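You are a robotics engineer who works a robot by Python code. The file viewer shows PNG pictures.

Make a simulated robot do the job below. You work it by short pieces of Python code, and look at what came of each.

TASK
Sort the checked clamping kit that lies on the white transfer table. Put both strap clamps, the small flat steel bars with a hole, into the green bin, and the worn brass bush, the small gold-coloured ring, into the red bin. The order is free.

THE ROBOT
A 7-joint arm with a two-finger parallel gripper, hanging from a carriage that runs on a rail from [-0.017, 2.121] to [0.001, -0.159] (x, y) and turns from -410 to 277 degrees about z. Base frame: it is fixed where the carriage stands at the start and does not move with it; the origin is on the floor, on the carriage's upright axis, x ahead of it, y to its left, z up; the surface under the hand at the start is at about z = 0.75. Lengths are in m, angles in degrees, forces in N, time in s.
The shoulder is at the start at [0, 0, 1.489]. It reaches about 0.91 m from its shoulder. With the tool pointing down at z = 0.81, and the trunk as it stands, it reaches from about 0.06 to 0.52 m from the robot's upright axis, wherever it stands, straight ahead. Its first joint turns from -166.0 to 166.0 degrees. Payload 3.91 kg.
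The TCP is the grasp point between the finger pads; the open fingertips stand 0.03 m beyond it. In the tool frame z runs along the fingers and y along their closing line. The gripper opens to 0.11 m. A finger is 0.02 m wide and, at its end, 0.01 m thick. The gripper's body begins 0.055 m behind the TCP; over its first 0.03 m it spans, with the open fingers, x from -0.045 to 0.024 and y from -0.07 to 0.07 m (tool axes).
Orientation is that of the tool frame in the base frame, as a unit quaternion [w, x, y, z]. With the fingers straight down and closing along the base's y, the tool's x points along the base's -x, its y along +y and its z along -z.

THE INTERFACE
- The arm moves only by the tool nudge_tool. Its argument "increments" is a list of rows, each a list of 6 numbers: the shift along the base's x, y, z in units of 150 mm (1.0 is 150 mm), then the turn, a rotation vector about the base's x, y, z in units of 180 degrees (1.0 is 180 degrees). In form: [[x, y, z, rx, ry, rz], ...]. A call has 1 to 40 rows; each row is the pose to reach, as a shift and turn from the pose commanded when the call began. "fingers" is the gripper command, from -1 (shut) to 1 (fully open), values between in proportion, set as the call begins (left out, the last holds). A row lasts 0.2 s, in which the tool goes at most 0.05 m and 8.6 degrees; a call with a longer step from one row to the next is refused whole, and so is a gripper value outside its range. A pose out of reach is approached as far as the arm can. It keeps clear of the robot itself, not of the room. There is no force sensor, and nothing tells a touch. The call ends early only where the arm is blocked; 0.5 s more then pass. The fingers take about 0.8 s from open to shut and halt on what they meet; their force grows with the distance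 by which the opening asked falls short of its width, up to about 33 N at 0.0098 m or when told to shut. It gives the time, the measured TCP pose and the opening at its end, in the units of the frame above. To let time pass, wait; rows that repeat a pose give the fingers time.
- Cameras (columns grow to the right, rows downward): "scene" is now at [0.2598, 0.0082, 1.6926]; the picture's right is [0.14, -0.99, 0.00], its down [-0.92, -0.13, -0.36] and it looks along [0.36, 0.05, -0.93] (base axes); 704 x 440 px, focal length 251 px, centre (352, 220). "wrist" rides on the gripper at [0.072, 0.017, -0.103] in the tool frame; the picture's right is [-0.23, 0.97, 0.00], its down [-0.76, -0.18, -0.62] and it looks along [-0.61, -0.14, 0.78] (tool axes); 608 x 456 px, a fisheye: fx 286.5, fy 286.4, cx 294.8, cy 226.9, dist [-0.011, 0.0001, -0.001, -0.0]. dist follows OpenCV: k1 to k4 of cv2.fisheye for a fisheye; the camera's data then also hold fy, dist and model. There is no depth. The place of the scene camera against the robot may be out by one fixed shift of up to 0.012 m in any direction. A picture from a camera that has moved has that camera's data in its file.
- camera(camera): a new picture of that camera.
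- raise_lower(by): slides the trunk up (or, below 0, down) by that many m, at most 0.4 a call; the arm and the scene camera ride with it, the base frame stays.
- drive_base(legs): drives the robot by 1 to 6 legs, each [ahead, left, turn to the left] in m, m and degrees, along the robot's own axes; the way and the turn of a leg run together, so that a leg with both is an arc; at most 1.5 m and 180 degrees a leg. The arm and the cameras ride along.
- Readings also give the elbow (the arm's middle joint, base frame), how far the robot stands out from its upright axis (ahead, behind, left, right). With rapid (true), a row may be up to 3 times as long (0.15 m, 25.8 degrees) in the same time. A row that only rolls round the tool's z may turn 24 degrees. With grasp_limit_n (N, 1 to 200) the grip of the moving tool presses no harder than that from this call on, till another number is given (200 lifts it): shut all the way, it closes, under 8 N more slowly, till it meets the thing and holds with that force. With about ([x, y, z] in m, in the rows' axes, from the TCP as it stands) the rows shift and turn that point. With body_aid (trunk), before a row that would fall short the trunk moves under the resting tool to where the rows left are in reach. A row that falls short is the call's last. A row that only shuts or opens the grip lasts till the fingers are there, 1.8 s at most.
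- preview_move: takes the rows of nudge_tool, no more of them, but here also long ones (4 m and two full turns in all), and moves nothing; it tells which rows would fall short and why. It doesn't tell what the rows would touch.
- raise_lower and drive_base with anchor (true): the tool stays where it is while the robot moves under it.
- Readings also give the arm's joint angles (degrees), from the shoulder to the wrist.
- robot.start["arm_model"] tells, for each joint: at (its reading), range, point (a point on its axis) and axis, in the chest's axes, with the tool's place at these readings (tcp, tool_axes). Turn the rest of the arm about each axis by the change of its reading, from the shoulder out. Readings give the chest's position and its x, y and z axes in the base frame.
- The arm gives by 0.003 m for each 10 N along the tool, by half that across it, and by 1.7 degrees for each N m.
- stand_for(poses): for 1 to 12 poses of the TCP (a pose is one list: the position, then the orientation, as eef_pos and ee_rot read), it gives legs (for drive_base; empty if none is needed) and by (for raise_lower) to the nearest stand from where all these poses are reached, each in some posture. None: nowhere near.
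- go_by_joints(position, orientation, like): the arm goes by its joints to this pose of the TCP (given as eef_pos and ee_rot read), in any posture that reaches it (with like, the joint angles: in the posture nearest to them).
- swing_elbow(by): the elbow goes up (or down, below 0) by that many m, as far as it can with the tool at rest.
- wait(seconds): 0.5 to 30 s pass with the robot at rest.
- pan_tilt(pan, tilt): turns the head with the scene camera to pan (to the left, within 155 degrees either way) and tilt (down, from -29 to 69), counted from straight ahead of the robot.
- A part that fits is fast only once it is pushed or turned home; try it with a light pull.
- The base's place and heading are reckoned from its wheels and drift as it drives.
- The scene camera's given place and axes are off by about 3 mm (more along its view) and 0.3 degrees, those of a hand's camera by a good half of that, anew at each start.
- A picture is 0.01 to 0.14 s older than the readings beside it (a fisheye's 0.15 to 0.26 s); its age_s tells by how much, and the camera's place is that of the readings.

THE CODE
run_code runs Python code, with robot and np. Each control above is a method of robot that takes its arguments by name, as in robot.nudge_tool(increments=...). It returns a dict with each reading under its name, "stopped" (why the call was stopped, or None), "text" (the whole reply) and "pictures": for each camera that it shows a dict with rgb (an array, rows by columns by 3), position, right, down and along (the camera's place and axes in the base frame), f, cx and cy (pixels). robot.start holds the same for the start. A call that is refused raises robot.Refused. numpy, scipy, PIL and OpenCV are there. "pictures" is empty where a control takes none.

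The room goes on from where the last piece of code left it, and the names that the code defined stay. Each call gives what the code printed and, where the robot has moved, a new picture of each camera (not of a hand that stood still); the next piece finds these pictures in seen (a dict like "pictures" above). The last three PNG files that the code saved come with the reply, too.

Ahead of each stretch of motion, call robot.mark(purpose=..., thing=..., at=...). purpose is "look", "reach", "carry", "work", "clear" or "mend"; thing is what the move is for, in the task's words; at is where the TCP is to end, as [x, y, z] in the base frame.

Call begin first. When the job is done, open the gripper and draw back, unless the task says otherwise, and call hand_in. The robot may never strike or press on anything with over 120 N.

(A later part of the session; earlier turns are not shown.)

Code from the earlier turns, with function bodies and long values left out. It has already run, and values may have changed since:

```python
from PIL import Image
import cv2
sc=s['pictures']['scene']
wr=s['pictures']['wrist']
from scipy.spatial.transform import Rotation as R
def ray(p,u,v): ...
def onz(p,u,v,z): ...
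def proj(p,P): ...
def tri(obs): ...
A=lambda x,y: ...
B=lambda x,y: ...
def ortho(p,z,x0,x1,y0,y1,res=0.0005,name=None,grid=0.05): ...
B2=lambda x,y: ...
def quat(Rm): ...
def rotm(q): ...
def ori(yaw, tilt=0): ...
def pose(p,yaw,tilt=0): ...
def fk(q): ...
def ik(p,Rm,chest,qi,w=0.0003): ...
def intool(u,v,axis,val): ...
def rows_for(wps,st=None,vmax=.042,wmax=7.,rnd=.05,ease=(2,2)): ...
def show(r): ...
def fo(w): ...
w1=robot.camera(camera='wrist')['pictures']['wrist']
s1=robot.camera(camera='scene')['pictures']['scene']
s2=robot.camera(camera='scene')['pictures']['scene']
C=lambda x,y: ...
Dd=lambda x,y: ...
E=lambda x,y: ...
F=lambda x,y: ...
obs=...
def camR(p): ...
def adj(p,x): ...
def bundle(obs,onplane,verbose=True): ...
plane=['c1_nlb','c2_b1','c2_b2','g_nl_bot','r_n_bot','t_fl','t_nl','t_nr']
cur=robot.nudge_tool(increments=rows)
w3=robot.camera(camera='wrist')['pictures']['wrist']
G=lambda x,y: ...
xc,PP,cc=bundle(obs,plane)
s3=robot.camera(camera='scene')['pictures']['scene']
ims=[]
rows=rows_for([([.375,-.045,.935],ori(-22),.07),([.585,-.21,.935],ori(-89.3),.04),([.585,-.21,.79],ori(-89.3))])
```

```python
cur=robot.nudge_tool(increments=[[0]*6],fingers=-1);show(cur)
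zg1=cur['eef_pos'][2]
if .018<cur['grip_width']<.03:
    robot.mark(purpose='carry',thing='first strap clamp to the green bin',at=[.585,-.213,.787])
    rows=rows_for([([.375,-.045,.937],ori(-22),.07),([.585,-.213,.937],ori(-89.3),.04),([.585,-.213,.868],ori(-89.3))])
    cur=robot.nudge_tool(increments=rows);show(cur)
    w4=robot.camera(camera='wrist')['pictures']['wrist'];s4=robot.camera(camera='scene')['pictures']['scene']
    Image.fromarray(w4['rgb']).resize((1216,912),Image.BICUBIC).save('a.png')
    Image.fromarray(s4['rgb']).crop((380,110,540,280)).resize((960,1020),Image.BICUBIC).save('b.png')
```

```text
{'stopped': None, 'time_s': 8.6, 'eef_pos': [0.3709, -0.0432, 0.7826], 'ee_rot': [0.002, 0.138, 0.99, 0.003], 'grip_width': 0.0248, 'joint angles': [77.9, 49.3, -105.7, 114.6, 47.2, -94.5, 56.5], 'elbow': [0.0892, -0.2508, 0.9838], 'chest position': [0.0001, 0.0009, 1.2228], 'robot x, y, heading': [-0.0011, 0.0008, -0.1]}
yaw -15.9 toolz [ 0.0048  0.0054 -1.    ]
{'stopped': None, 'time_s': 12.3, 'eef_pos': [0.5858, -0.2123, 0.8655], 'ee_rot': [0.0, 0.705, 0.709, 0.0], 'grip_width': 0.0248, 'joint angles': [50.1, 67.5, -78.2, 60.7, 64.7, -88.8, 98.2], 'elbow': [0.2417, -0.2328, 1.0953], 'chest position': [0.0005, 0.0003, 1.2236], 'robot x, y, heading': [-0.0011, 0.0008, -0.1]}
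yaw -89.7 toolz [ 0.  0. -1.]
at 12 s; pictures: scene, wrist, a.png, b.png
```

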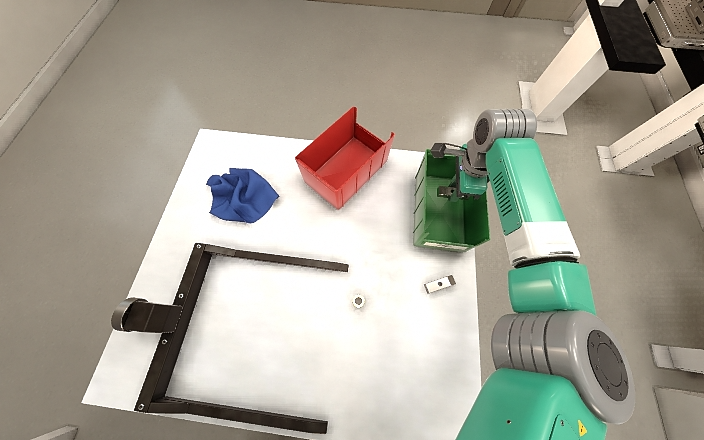

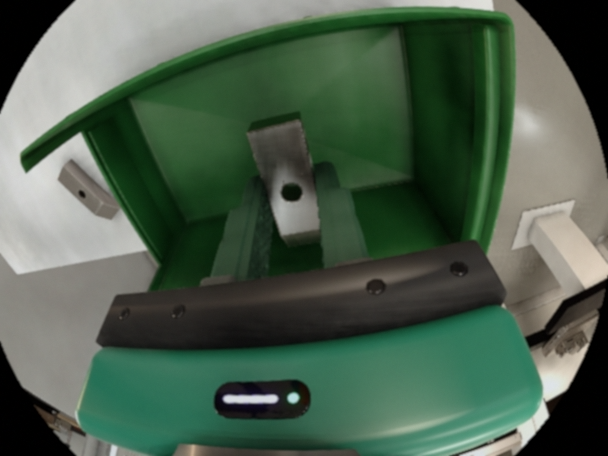

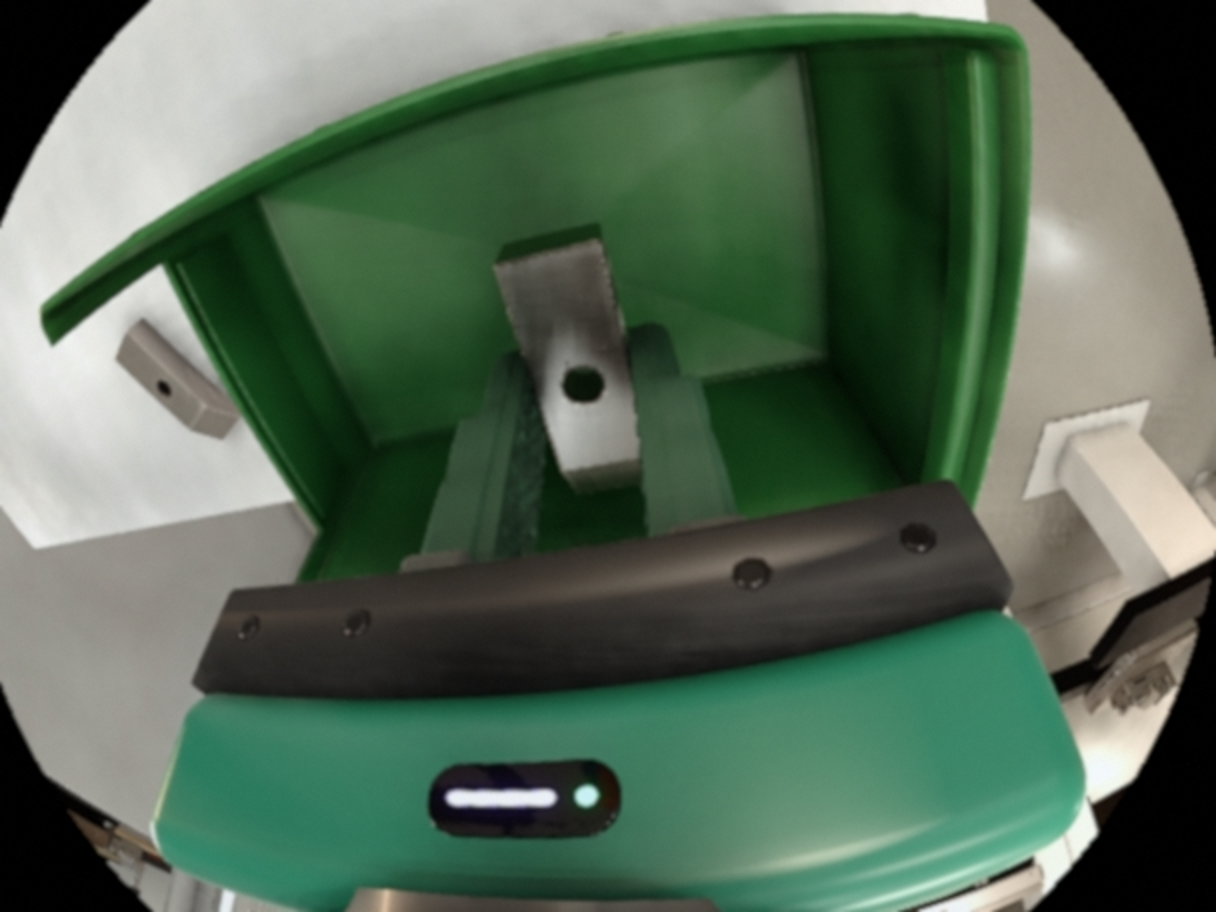

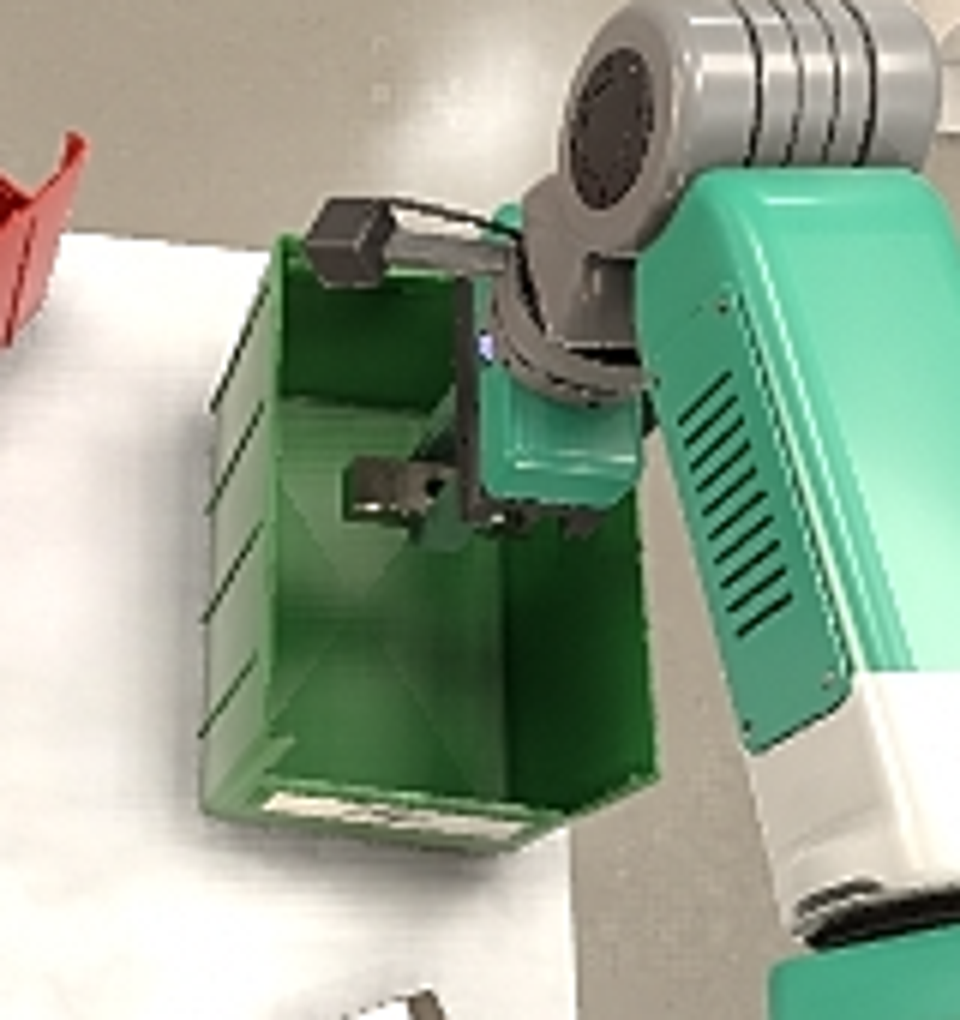

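```python
H=lambda x,y:(w4,(x+.5)/2-.5,(y+.5)/2-.5)
w4c=adj(w4,xc)
for n,uv,z in [('nl top',(44,310),.871),('fl top',(1022,35),.871),('far ledge',(945,250),.866),('far outer',(1026,250),.871),('floor nl',(260,198),.753),('floor fl',(800,54),.753),('floor fr',(826,360),.753),('floor nr',(373,446),.753),('hole2',(164,387),.764),('front low',(168,264),.812),('front low',(318,528),.812)]:
    print(n,onz(w4c,*H(*uv)[1:],z))
print(tri([(w4c,)+H(826,360)[1:],(cc(sc),)+A(811,381)[1:],(cc(s2),)+E(911,428)[1:]]))
print(tri([(w4c,)+H(1022,35)[1:],(cc(sc),)+A(640,277)[1:],(cc(s2),)+E(732,277)[1:]]))
print(tri([(w4c,)+H(44,310)[1:],(cc(wr),)+B2(235,188)[1:],(adj(s4,xc),380+290/6,110+738/6)]))
print(tri([(w4c,)+H(168,264)[1:],(adj(s4,xc),380+266/6,110+775/6)]))
```

```text
nl top [ 0.4562 -0.1372  0.871 ]
fl top [ 0.6885 -0.1349  0.871 ]
far ledge [ 0.6705 -0.1829  0.866 ]
far outer [ 0.6903 -0.1821  0.871 ]
floor nl [ 0.4617 -0.1453  0.753 ]
floor fl [ 0.6811 -0.1432  0.753 ]
floor fr [ 0.6829 -0.2785  0.753 ]
floor nr [ 0.4601 -0.2792  0.753 ]
hole2 [ 0.3627 -0.208   0.764 ]
front low [ 0.4529 -0.1491  0.812 ]
front low [ 0.4516 -0.2765  0.812 ]
(array([ 0.6809, -0.2723,  0.7639]), [0.0019, 0.0026, 0.0007])
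(array([ 0.687 , -0.1353,  0.8743]), [0.001, 0.0012, 0.0013])
(array([ 0.4576, -0.1412,  0.8719]), [0.0039, 0.0019, 0.0054])
(array([ 0.4594, -0.1501,  0.8193]), [0.0015, 0.0015])
at 12 s; pictures: none, as the robot has not moved
```

```python
rows=rows_for([([.585,-.212,.7865],ori(-89.7))],vmax=.028,ease=(1,3))
cur=robot.nudge_tool(increments=rows);show(cur)
w5=robot.camera(camera='wrist')['pictures']['wrist'];s5=robot.camera(camera='scene')['pictures']['scene']
Image.fromarray(np.clip(255*(w5['rgb']/255.)**.7,0,255).astype(np.uint8)).resize((1216,912),Image.BICUBIC).save('a.png')
Image.fromarray(s5['rgb']).crop((380,110,540,280)).resize((960,1020),Image.BICUBIC).save('b.png')
```

```text
{'stopped': None, 'time_s': 13.8, 'eef_pos': [0.5848, -0.2131, 0.7887], 'ee_rot': [0.0, 0.705, 0.709, 0.0], 'grip_width': 0.0248, 'joint angles': [46.5, 62.9, -80.2, 51.1, 62.8, -80.4, 94.2], 'elbow': [0.2445, -0.2086, 1.0661], 'chest position': [0.0006, 0.0003, 1.2237], 'robot x, y, heading': [-0.0011, 0.0008, -0.1]}
yaw -89.7 toolz [ 0.  0. -1.]
at 14 s; pictures: scene, wrist, a.png, b.png
```

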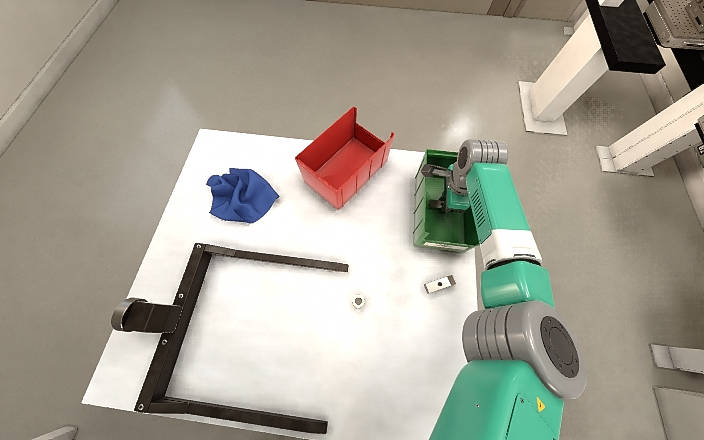

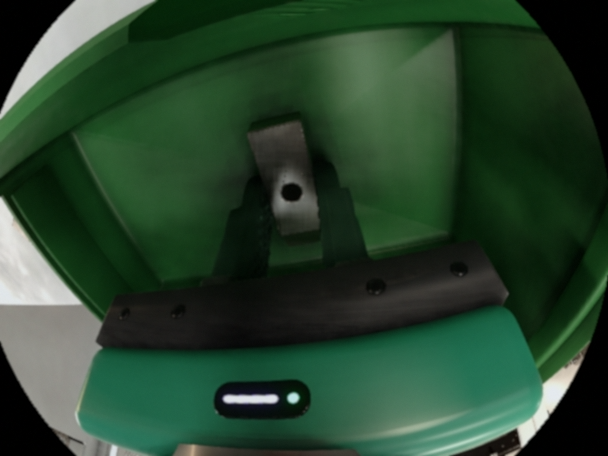

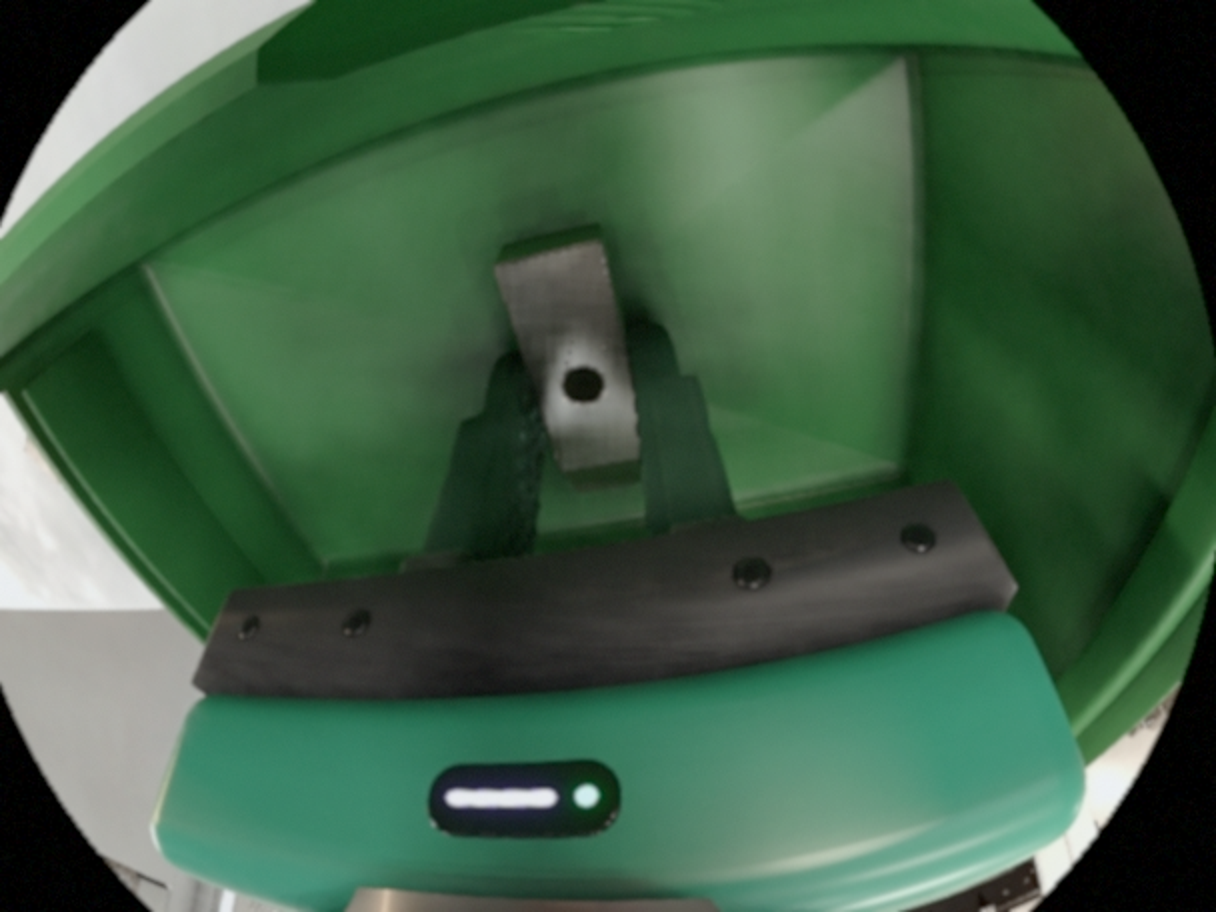

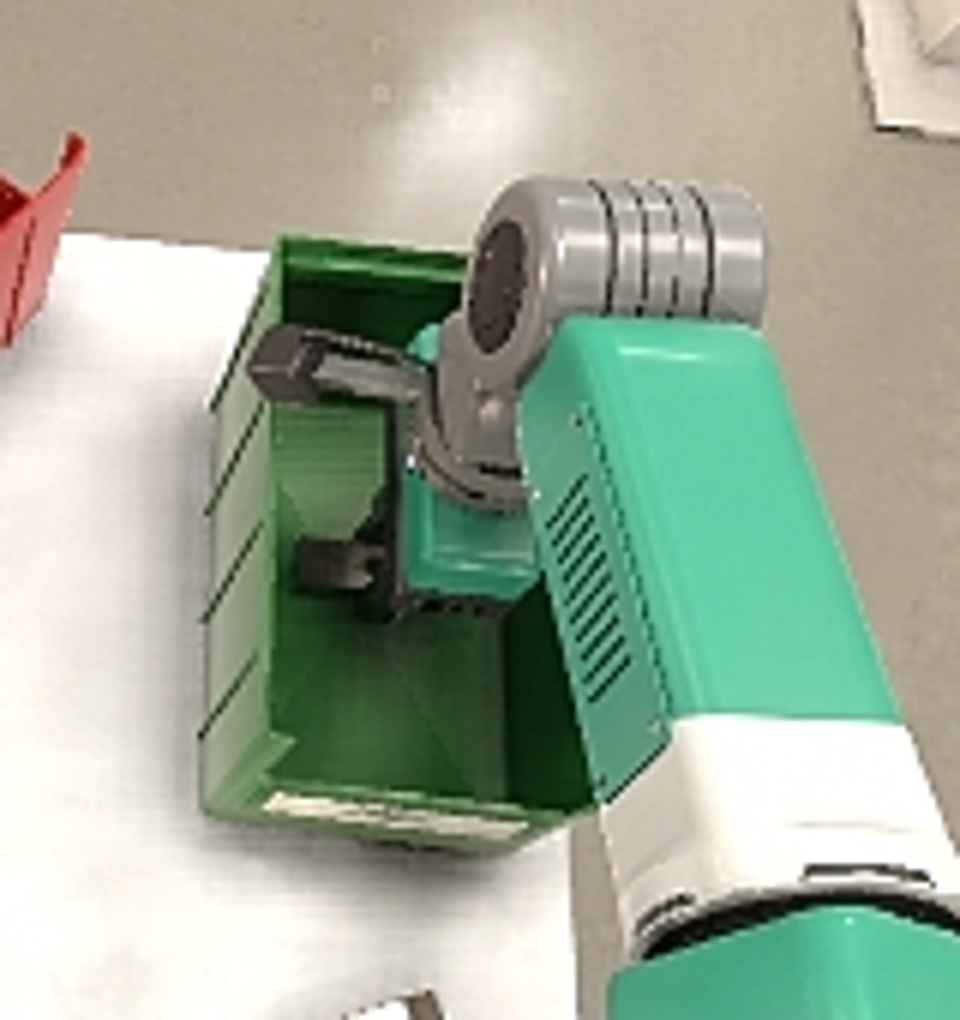

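```python
robot.mark(purpose='clear',thing='first strap clamp',at=[.585,-.212,.895])
cur=robot.nudge_tool(increments=[[0]*6],fingers=fo(.056));show(cur)
w6=robot.camera(camera='wrist')['pictures']['wrist']
Image.fromarray(np.clip(255*(w6['rgb']/255.)**.7,0,255).astype(np.uint8)).save('a.png')
rows=rows_for([([.583,-.212,.9],ori(-89.7),.05),([.3637,-.2077,.9],ori(-65),.05),([.3637,-.2077,.783],ori(-65))],ease=(2,3))
print(np.array(rows)[:,:3]*.15+cur['eef_pos'])
pv=robot.preview_move(increments=rows)['text'];print(pv)
if 'every row' in pv and cur['grip_width']>.045:
    robot.mark(purpose='reach',thing='second strap clamp',at=[.3637,-.2077,.783])
    cur=robot.nudge_tool(increments=rows);show(cur)
    w7=robot.camera(camera='wrist')['pictures']['wrist']
    Image.fromarray(w7['rgb']).crop((180,40,440,280)).resize((260*4,240*4),Image.BICUBIC).save('b.png')
```

```text
{'stopped': None, 'time_s': 14.4, 'eef_pos': [0.5847, -0.2128, 0.7886], 'ee_rot': [0.001, 0.705, 0.709, 0.0], 'grip_width': 0.0566, 'joint angles': [46.5, 62.9, -80.2, 51.2, 62.8, -80.4, 94.2], 'elbow': [0.2462, -0.2071, 1.0664], 'chest position': [0.0007, 0.0003, 1.2237], 'robot x, y, heading': [-0.0011, 0.0008, -0.1]}
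yaw -89.7 toolz [ 0.0014 -0.0014 -1.    ]
[[ 0.5845 -0.2127  0.8016]
 [ 0.5841 -0.2125  0.8277]
 [ 0.5818 -0.2122  0.8666]
 [ 0.5581 -0.2115  0.8957]
 [ 0.5196 -0.2108  0.9   ]
 [ 0.4805 -0.21    0.9   ]
 [ 0.4414 -0.2092  0.9   ]
 [ 0.4024 -0.2085  0.8993]
 [ 0.3703 -0.2078  0.8796]
 [ 0.3637 -0.2077  0.8416]
 [ 0.3637 -0.2077  0.8123]
 [ 0.3637 -0.2077  0.7928]
 [ 0.3637 -0.2077  0.783 ]]
every row is in reach
{'stopped': None, 'time_s': 17.4, 'eef_pos': [0.3641, -0.2088, 0.7816], 'ee_rot': [-0.002, 0.538, 0.843, -0.001], 'grip_width': 0.0566, 'joint angles': [91.4, 55.9, -102.9, 105.8, 53.9, -88.8, 83.8], 'elbow': [0.0314, -0.2928, 1.0187], 'chest position': [0.0007, 0.0003, 1.224], 'robot x, y, heading': [-0.0011, 0.0008, -0.1]}
yaw -65.1 toolz [-0.0044  0.0005 -1.    ]
at 17 s; pictures: scene, wrist, a.png, b.png
```

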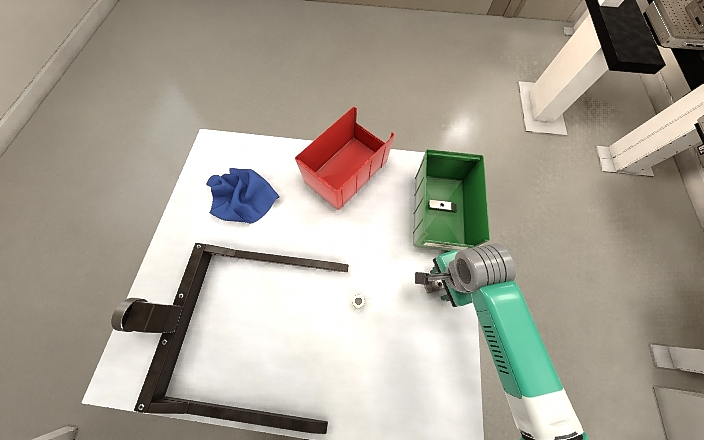

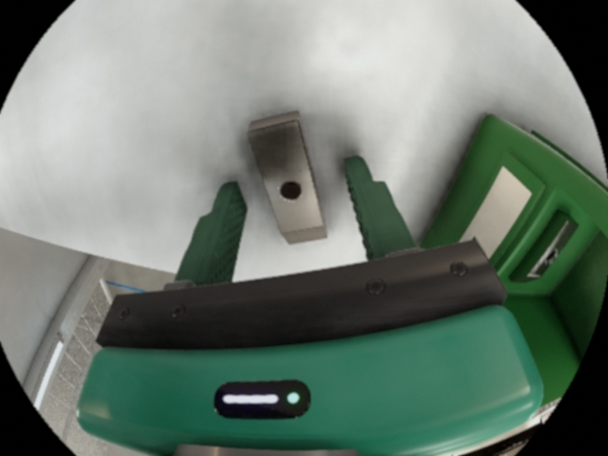

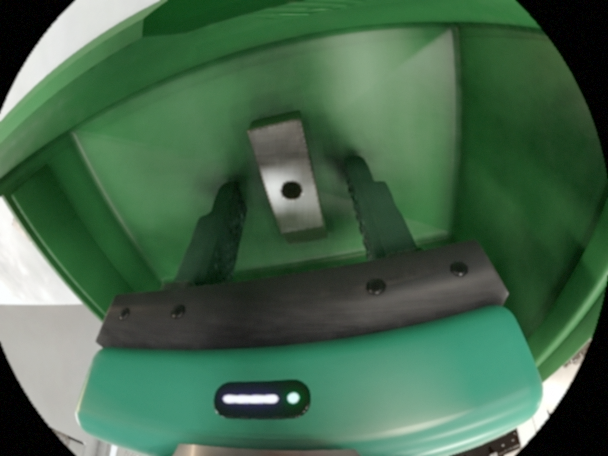

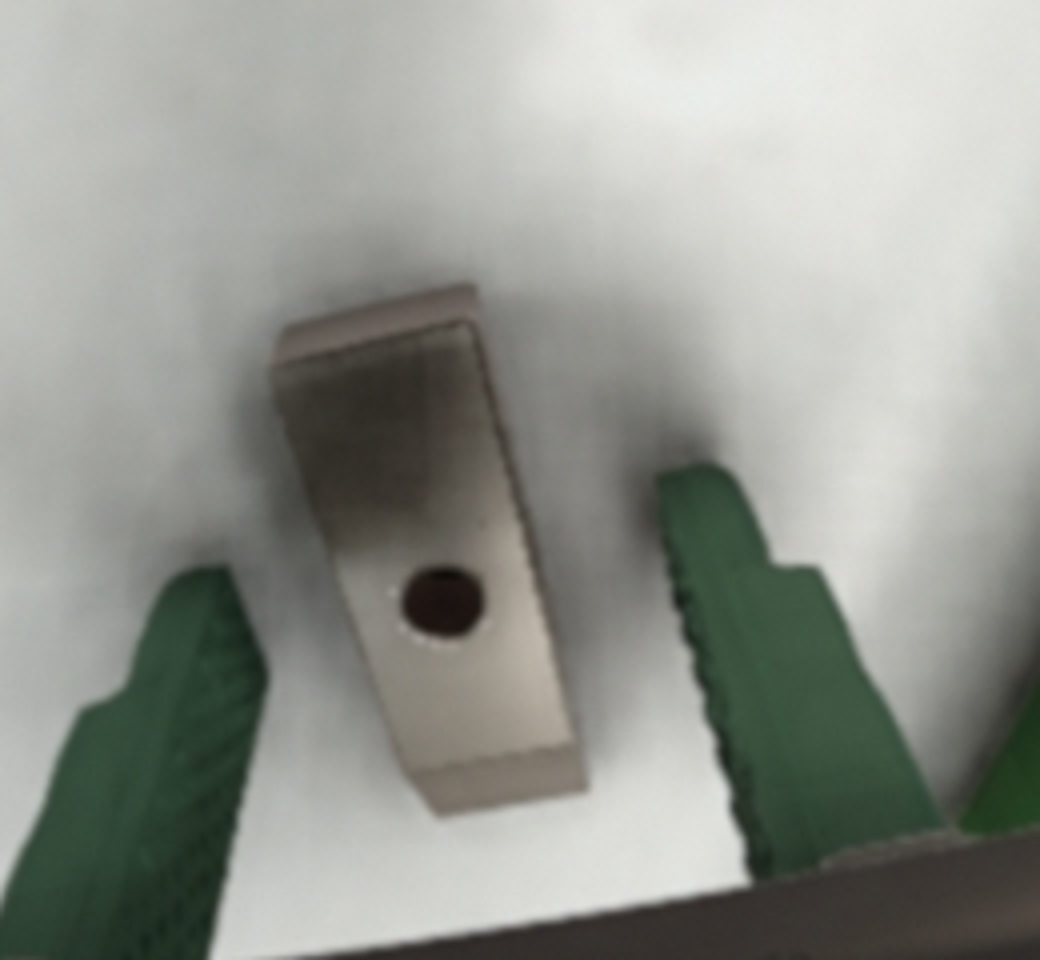

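```python
cur=robot.nudge_tool(increments=[[0]*6],fingers=-1);show(cur)
if .018<cur['grip_width']<.03:
    rows=rows_for([([.366,-.209,.897],ori(-72),.05),([.527,-.212,.897],ori(-89.7),.045),([.527,-.212,.787],ori(-89.7))],vmax=.038,ease=(2,4))
    print(np.array(rows)[:,:3]*.15+cur['eef_pos'])
    pv=robot.preview_move(increments=rows)['text'];print(pv)
    if 'every row' in pv:
        robot.mark(purpose='carry',thing='second strap clamp to the green bin',at=[.527,-.212,.787])
        cur=robot.nudge_tool(increments=rows);show(cur)
        w8=robot.camera(camera='wrist')['pictures']['wrist'];s8=robot.camera(camera='scene')['pictures']['scene']
        Image.fromarray(np.clip(255*(w8['rgb']/255.)**.7,0,255).astype(np.uint8)).resize((1216,912),Image.BICUBIC).save('a.png')
        Image.fromarray(s8['rgb']).crop((380,110,540,280)).resize((960,1020),Image.BICUBIC).save('b.png')
```

```text
{'stopped': None, 'time_s': 18.2, 'eef_pos': [0.364, -0.2088, 0.7816], 'ee_rot': [-0.002, 0.538, 0.843, -0.001], 'grip_width': 0.0245, 'joint angles': [91.5, 55.9, -102.9, 105.8, 53.9, -88.8, 83.8], 'elbow': [0.0314, -0.2928, 1.0187], 'chest position': [0.0007, 0.0003, 1.224], 'robot x, y, heading': [-0.0011, 0.0008, -0.1]}
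yaw -65.1 toolz [-0.0044  0.0005 -1.    ]
[[ 0.3642 -0.2088  0.7933]
 [ 0.3646 -0.2089  0.8167]
 [ 0.3653 -0.2089  0.8518]
 [ 0.3777 -0.2092  0.8839]
 [ 0.4095 -0.2098  0.8967]
 [ 0.4445 -0.2105  0.897 ]
 [ 0.4796 -0.2111  0.897 ]
 [ 0.5129 -0.2117  0.8882]
 [ 0.5268 -0.212   0.8572]
 [ 0.527  -0.212   0.8291]
 [ 0.527  -0.212   0.8081]
 [ 0.527  -0.212   0.794 ]
 [ 0.527  -0.212   0.787 ]]
every row is in reach
{'stopped': None, 'time_s': 21.3, 'eef_pos': [0.5261, -0.2106, 0.7879], 'ee_rot': [0.0, 0.702, 0.712, 0.0], 'grip_width': 0.0245, 'joint angles': [59.8, 58.2, -83.5, 71.1, 58.0, -85.5, 100.1], 'elbow': [0.1876, -0.2428, 1.0408], 'chest position': [0.0005, 0.0003, 1.2237], 'robot x, y, heading': [-0.0011, 0.0008, -0.1]}
yaw -89.2 toolz [ 0.  0. -1.]
at 21 s; pictures: scene, wrist, a.png, b.png
```

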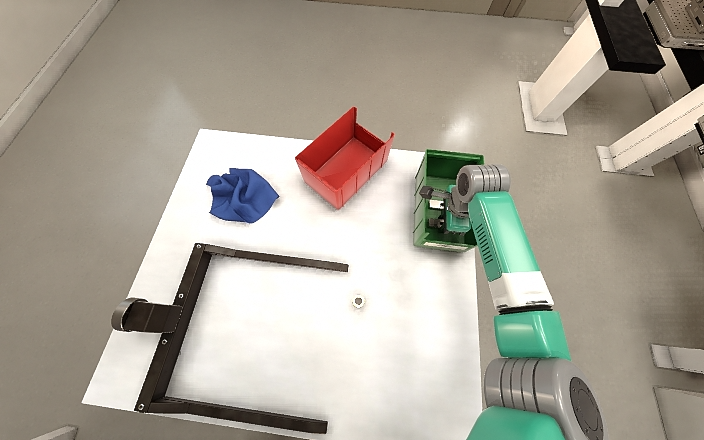

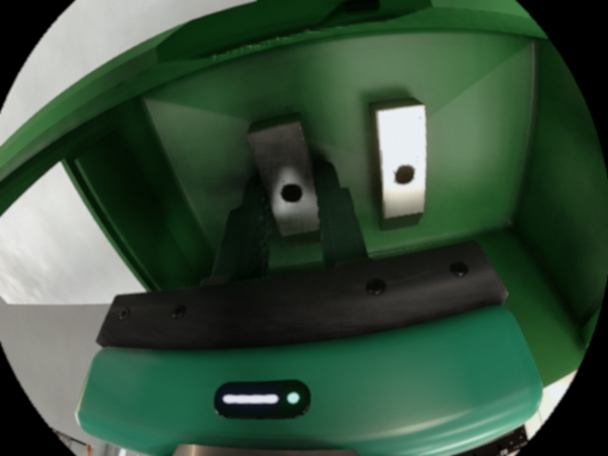

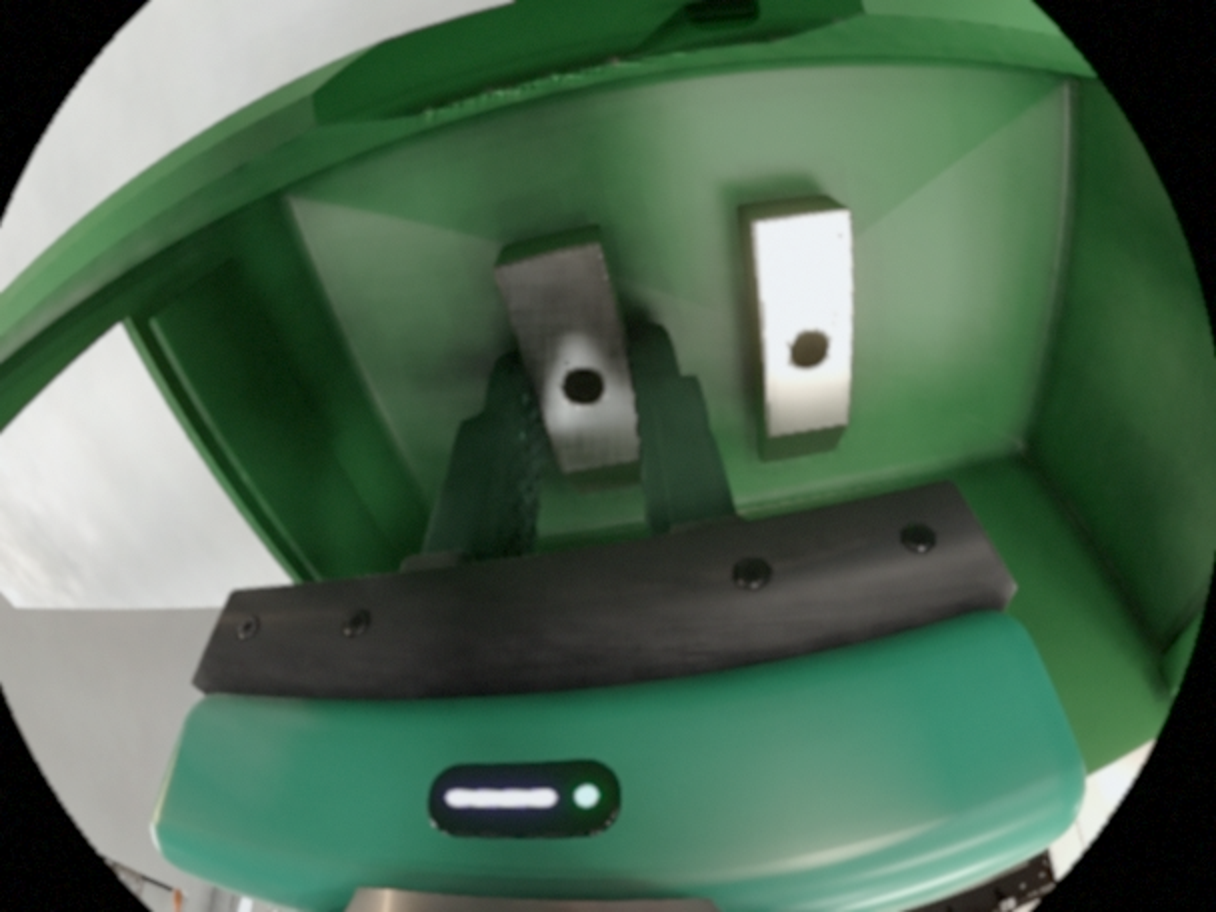

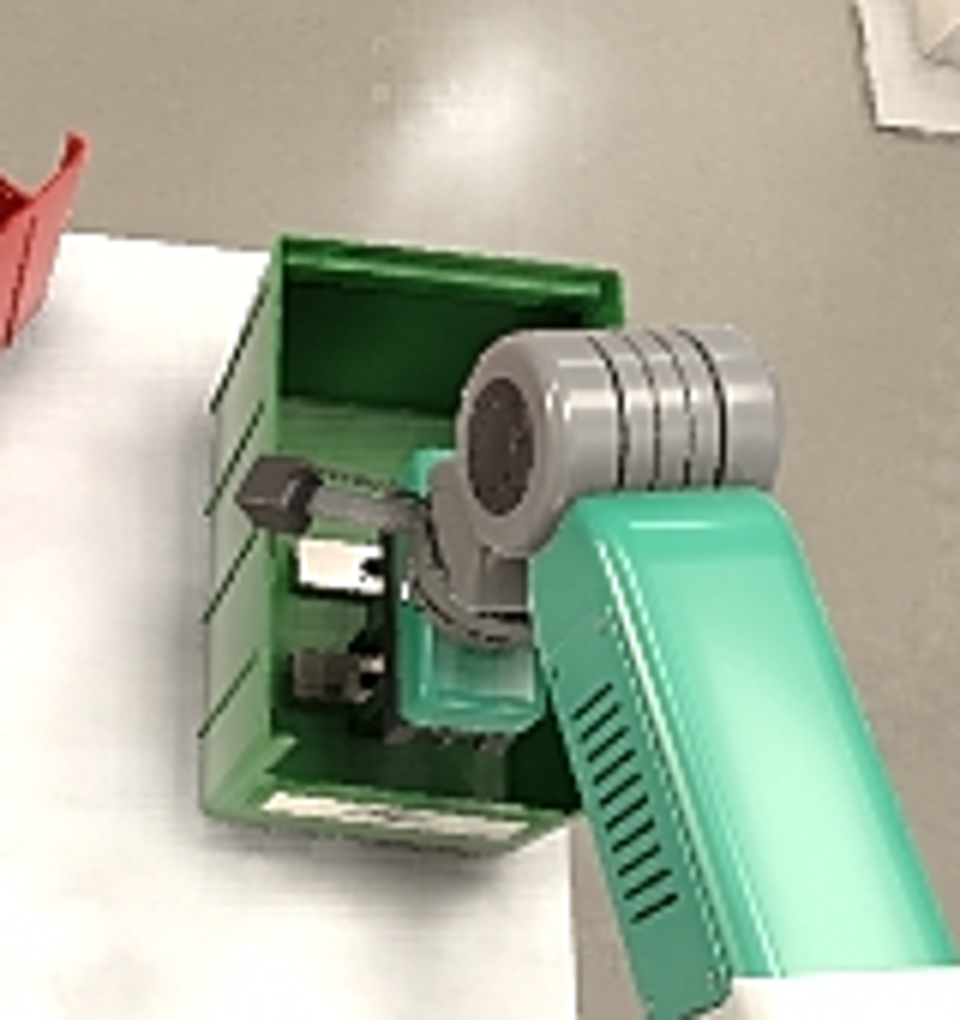

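```python
robot.mark(purpose='clear',thing='second strap clamp',at=[.526,-.211,.925])
cur=robot.nudge_tool(increments=[[0]*6],fingers=fo(.053));show(cur)
rows=rows_for([([.525,-.211,.93],ori(-89.2),.045),([.2953,-.006,.915],ori(-84),.06),([.2953,-.006,.787],ori(-84))],ease=(2,3))
print(np.array(rows)[:,:3]*.15+cur['eef_pos'])
pv=robot.preview_move(increments=rows)['text'];print(pv)
if 'every row' in pv and cur['grip_width']>.045:
    robot.mark(purpose='reach',thing='worn brass bush',at=[.2953,-.006,.787])
    cur=robot.nudge_tool(increments=rows);show(cur)
    w9=robot.camera(camera='wrist')['pictures']['wrist']
    Image.fromarray(w9['rgb']).crop((180,40,440,280)).resize((260*4,240*4),Image.BICUBIC).save('b.png')
```

```text
{'stopped': None, 'time_s': 21.8, 'eef_pos': [0.5262, -0.2105, 0.788], 'ee_rot': [0.0, 0.702, 0.713, 0.0], 'grip_width': 0.0534, 'joint angles': [59.8, 58.2, -83.6, 71.2, 57.9, -85.5, 100.1], 'elbow': [0.1847, -0.2436, 1.0417], 'chest position': [0.0007, 0.0003, 1.2238], 'robot x, y, heading': [-0.0011, 0.0008, -0.1]}
yaw -89.1 toolz [ 0.  0. -1.]
[[ 0.5261 -0.2105  0.8013]
 [ 0.5259 -0.2106  0.8279]
 [ 0.5255 -0.2108  0.8679]
 [ 0.5223 -0.2084  0.9073]
 [ 0.4985 -0.1874  0.9277]
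 [ 0.4687 -0.1608  0.9263]
 [ 0.439  -0.1342  0.9244]
 [ 0.4092 -0.1077  0.9224]
 [ 0.3795 -0.0811  0.9205]
 [ 0.3497 -0.0546  0.9186]
 [ 0.3204 -0.0284  0.9129]
 [ 0.2994 -0.0097  0.8861]
 [ 0.2953 -0.006   0.8469]
 [ 0.2953 -0.006   0.8169]
 [ 0.2953 -0.006   0.797 ]
 [ 0.2953 -0.006   0.787 ]]
every row is in reach
{'stopped': None, 'time_s': 25.4, 'eef_pos': [0.2956, -0.0069, 0.7871], 'ee_rot': [0.0, 0.673, 0.74, -0.001], 'grip_width': 0.0534, 'joint angles': [79.2, 58.4, -119.8, 127.5, 47.8, -89.0, 141.9], 'elbow': [0.088, -0.2814, 1.0232], 'chest position': [-0.0012, -0.0005, 1.2238], 'robot x, y, heading': [-0.0011, 0.0008, -0.1]}
yaw -84.6 toolz [-0.0013 -0.0015 -1.    ]
at 25 s; pictures: scene, wrist, b.png
```

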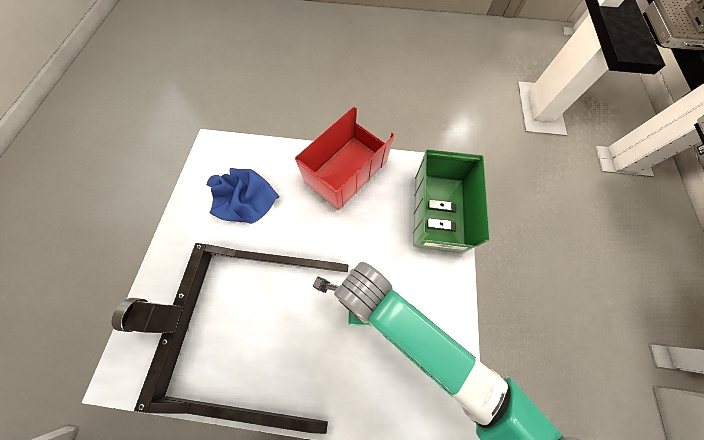

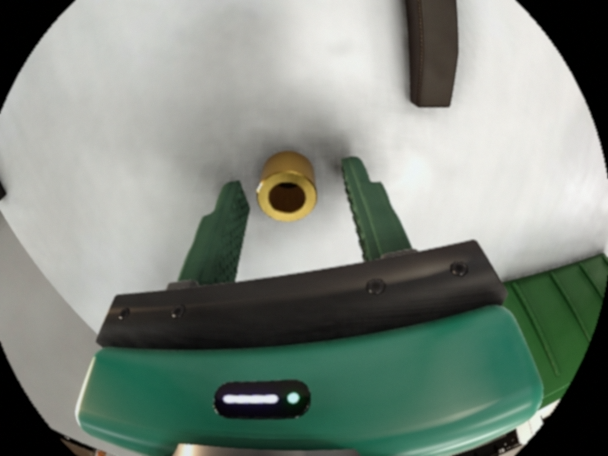

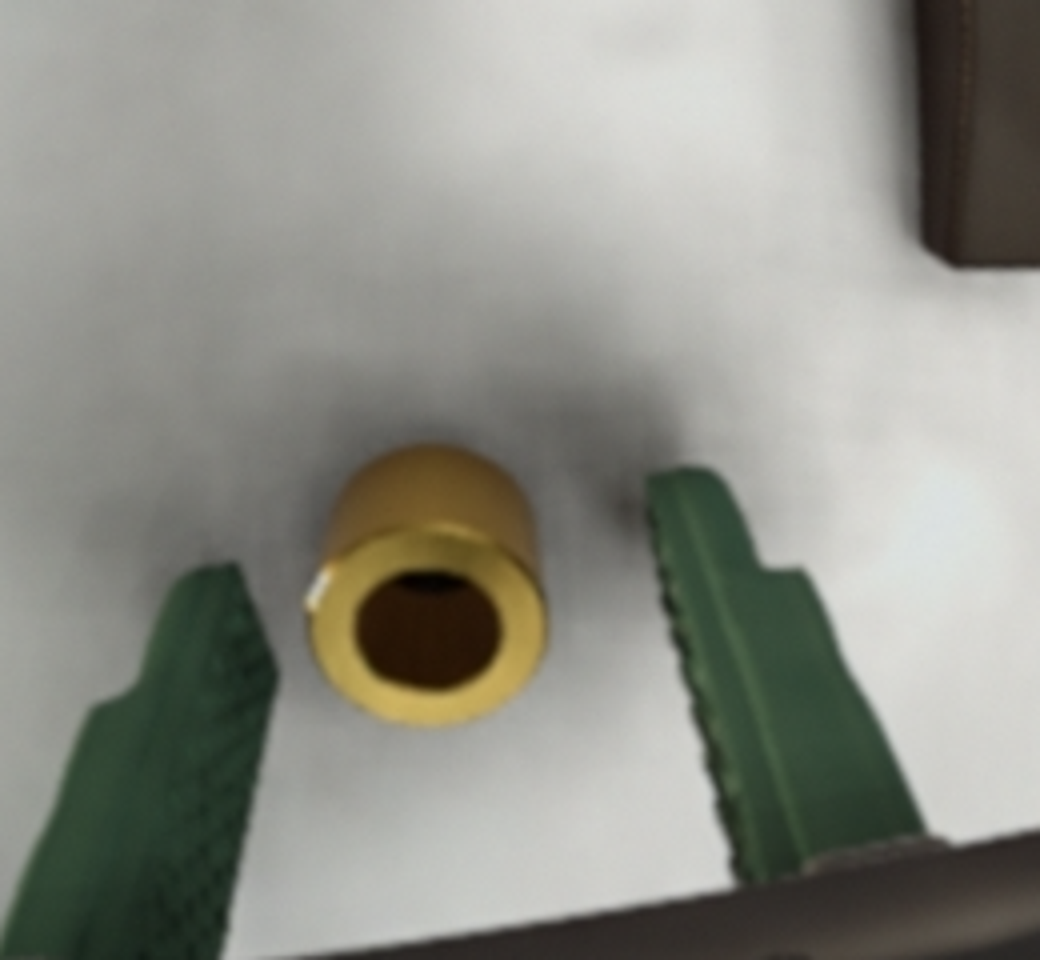

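```python
P=onz(adj(w9,xc),180+429.5/4-.5,40+628/4-.5,.774);print(P,rotm(cur['ee_rot']).T@(P-cur['eef_pos']))
for zend in (.87,.793):
    rows=rows_for([([.33,.0,.935],ori(-85),.09),([.52,.05,.94],ori(-102),.08),([.666,.084,.94],ori(-123.2),.04),([.666,.084,zend],ori(-123.2))],ease=(2,3))
    print(len(rows),robot.preview_move(increments=rows)['text'])
print(np.array(rows)[:,:3]*.15+cur['eef_pos'])
q=np.array(cur['joint angles'])
for r_ in rows:
    p=np.array(r_[:3])*.15+cur['eef_pos'];Rm=R.from_rotvec(np.array(r_[3:])*np.pi).as_matrix()@rotm(cur['ee_rot'])
    q,e,ea,el=ik(p,Rm,np.array(cur['chest position']),q);print(np.round(q),round(e,4))
```

```text
[ 0.2932 -0.0066  0.774 ] [ 0.0005 -0.0023  0.0131]
16 every row is in reach
17 would fall short: row 17 (row 17: the arm is stretched; short by 0.008 m and 0.0 degrees; the last pose is in reach with the trunk moved by -0.05 m; with body_aid the robot looks for a place from which the rows are in reach)
[[ 0.2988 -0.0063  0.8007]
 [ 0.3051 -0.005   0.8278]
 [ 0.3158 -0.0028  0.8681]
 [ 0.3365  0.0022  0.9037]
 [ 0.3694  0.0105  0.9276]
 [ 0.4086  0.0207  0.9368]
 [ 0.449   0.0313  0.9381]
 [ 0.4895  0.0418  0.939 ]
 [ 0.53    0.0519  0.9396]
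 [ 0.5706  0.0617  0.94  ]
 [ 0.6113  0.0713  0.94  ]
 [ 0.6511  0.0805  0.9342]
 [ 0.666   0.084   0.8975]
 [ 0.666   0.084   0.8557]
 [ 0.666   0.084   0.8243]
 [ 0.666   0.084   0.8034]
 [ 0.666   0.084   0.793 ]]
[  78.   59. -117.  129.   49.  -91.  143.] 0.0
[  77.   60. -113.  131.   53.  -94.  143.] 0.0
[  74.   61. -106.  132.   58.  -98.  145.] 0.0
[  69.   63.  -99.  131.   64. -102.  148.] 0.0
[  63.   64.  -92.  127.   67. -103.  150.] 0.0
[  57.   65.  -88.  119.   69. -103.  151.] 0.0
[  51.   66.  -86.  111.   69. -102.  152.] 0.0
[  45.   68.  -83.  102.   69. -101.  153.] 0.0
[ 39.  69. -81.  92.  69. -99. 154.] 0.0
[ 33.  71. -79.  81.  69. -97. 154.] 0.0
[ 26.  73. -77.  68.  69. -95. 154.] 0.0
[ 18.  75. -76.  52.  70. -92. 153.] 0.0
[ 12.  74. -76.  40.  69. -87. 150.] 0.0
[  9.  72. -76.  33.  69. -82. 147.] 0.0
[  5.  71. -76.  24.  69. -78. 142.] 0.0
[ -1.  70. -74.  13.  70. -74. 137.] 0.0011
[ -1.  70. -74.  12.  70. -73. 137.] 0.0028
at 25 s; pictures: scene, wrist
```

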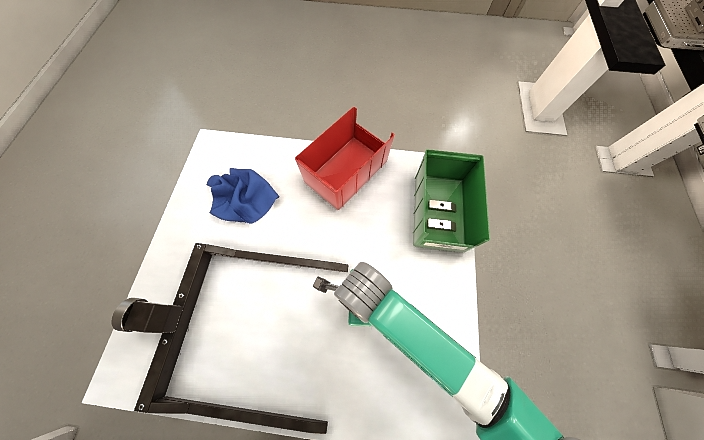

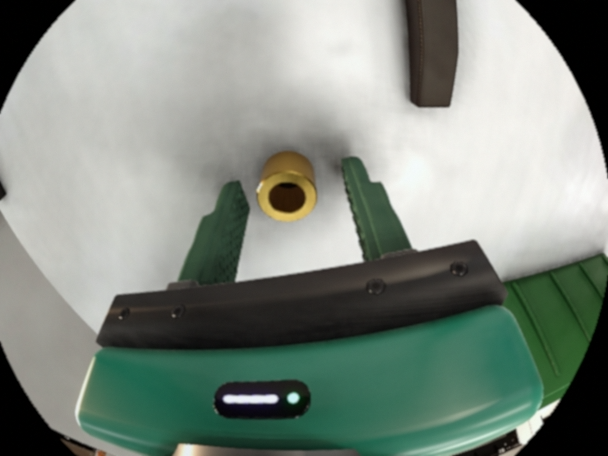

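```python
cur=robot.nudge_tool(increments=[[0]*6],fingers=-1);show(cur)
zg3=cur['eef_pos'][2]
if .024<cur['grip_width']<.036:
    rows=rows_for([([.33,.0,.935],ori(-85),.09),([.52,.05,.94],ori(-102),.08),([.666,.084,.94],ori(-123.2),.04),([.666,.084,.865],ori(-123.2))],ease=(2,3))
    robot.mark(purpose='carry',thing='worn brass bush to the red bin',at=[.666,.084,.793])
    cur=robot.nudge_tool(increments=rows);show(cur)
    w10=robot.camera(camera='wrist')['pictures']['wrist'];s10=robot.camera(camera='scene')['pictures']['scene']
    Image.fromarray(w10['rgb']).resize((1216,912),Image.BICUBIC).save('a.png')
    Image.fromarray(s10['rgb']).crop((270,70,430,230)).resize((960,960),Image.BICUBIC).save('b.png')
```

```text
{'stopped': None, 'time_s': 26.4, 'eef_pos': [0.2958, -0.0066, 0.7865], 'ee_rot': [0.0, 0.673, 0.74, -0.001], 'grip_width': 0.0288, 'joint angles': [79.2, 58.5, -119.8, 127.6, 47.8, -89.1, 141.9], 'elbow': [0.088, -0.2814, 1.0232], 'chest position': [-0.0011, -0.0004, 1.2238], 'robot x, y, heading': [-0.0011, 0.0008, -0.1]}
yaw -84.6 toolz [-0.0013 -0.0015 -1.    ]
{'stopped': None, 'time_s': 30.1, 'eef_pos': [0.6651, 0.0825, 0.8659], 'ee_rot': [0.001, 0.878, 0.479, -0.001], 'grip_width': 0.0288, 'joint angles': [10.7, 71.6, -74.7, 36.8, 66.7, -84.2, 147.6], 'elbow': [0.3442, -0.03, 1.1221], 'chest position': [-0.0012, -0.0006, 1.2235], 'robot x, y, heading': [-0.0011, 0.0008, -0.1]}
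yaw -122.8 toolz [-0.0008 -0.0027 -1.    ]
at 30 s; pictures: scene, wrist, a.png, b.png
```

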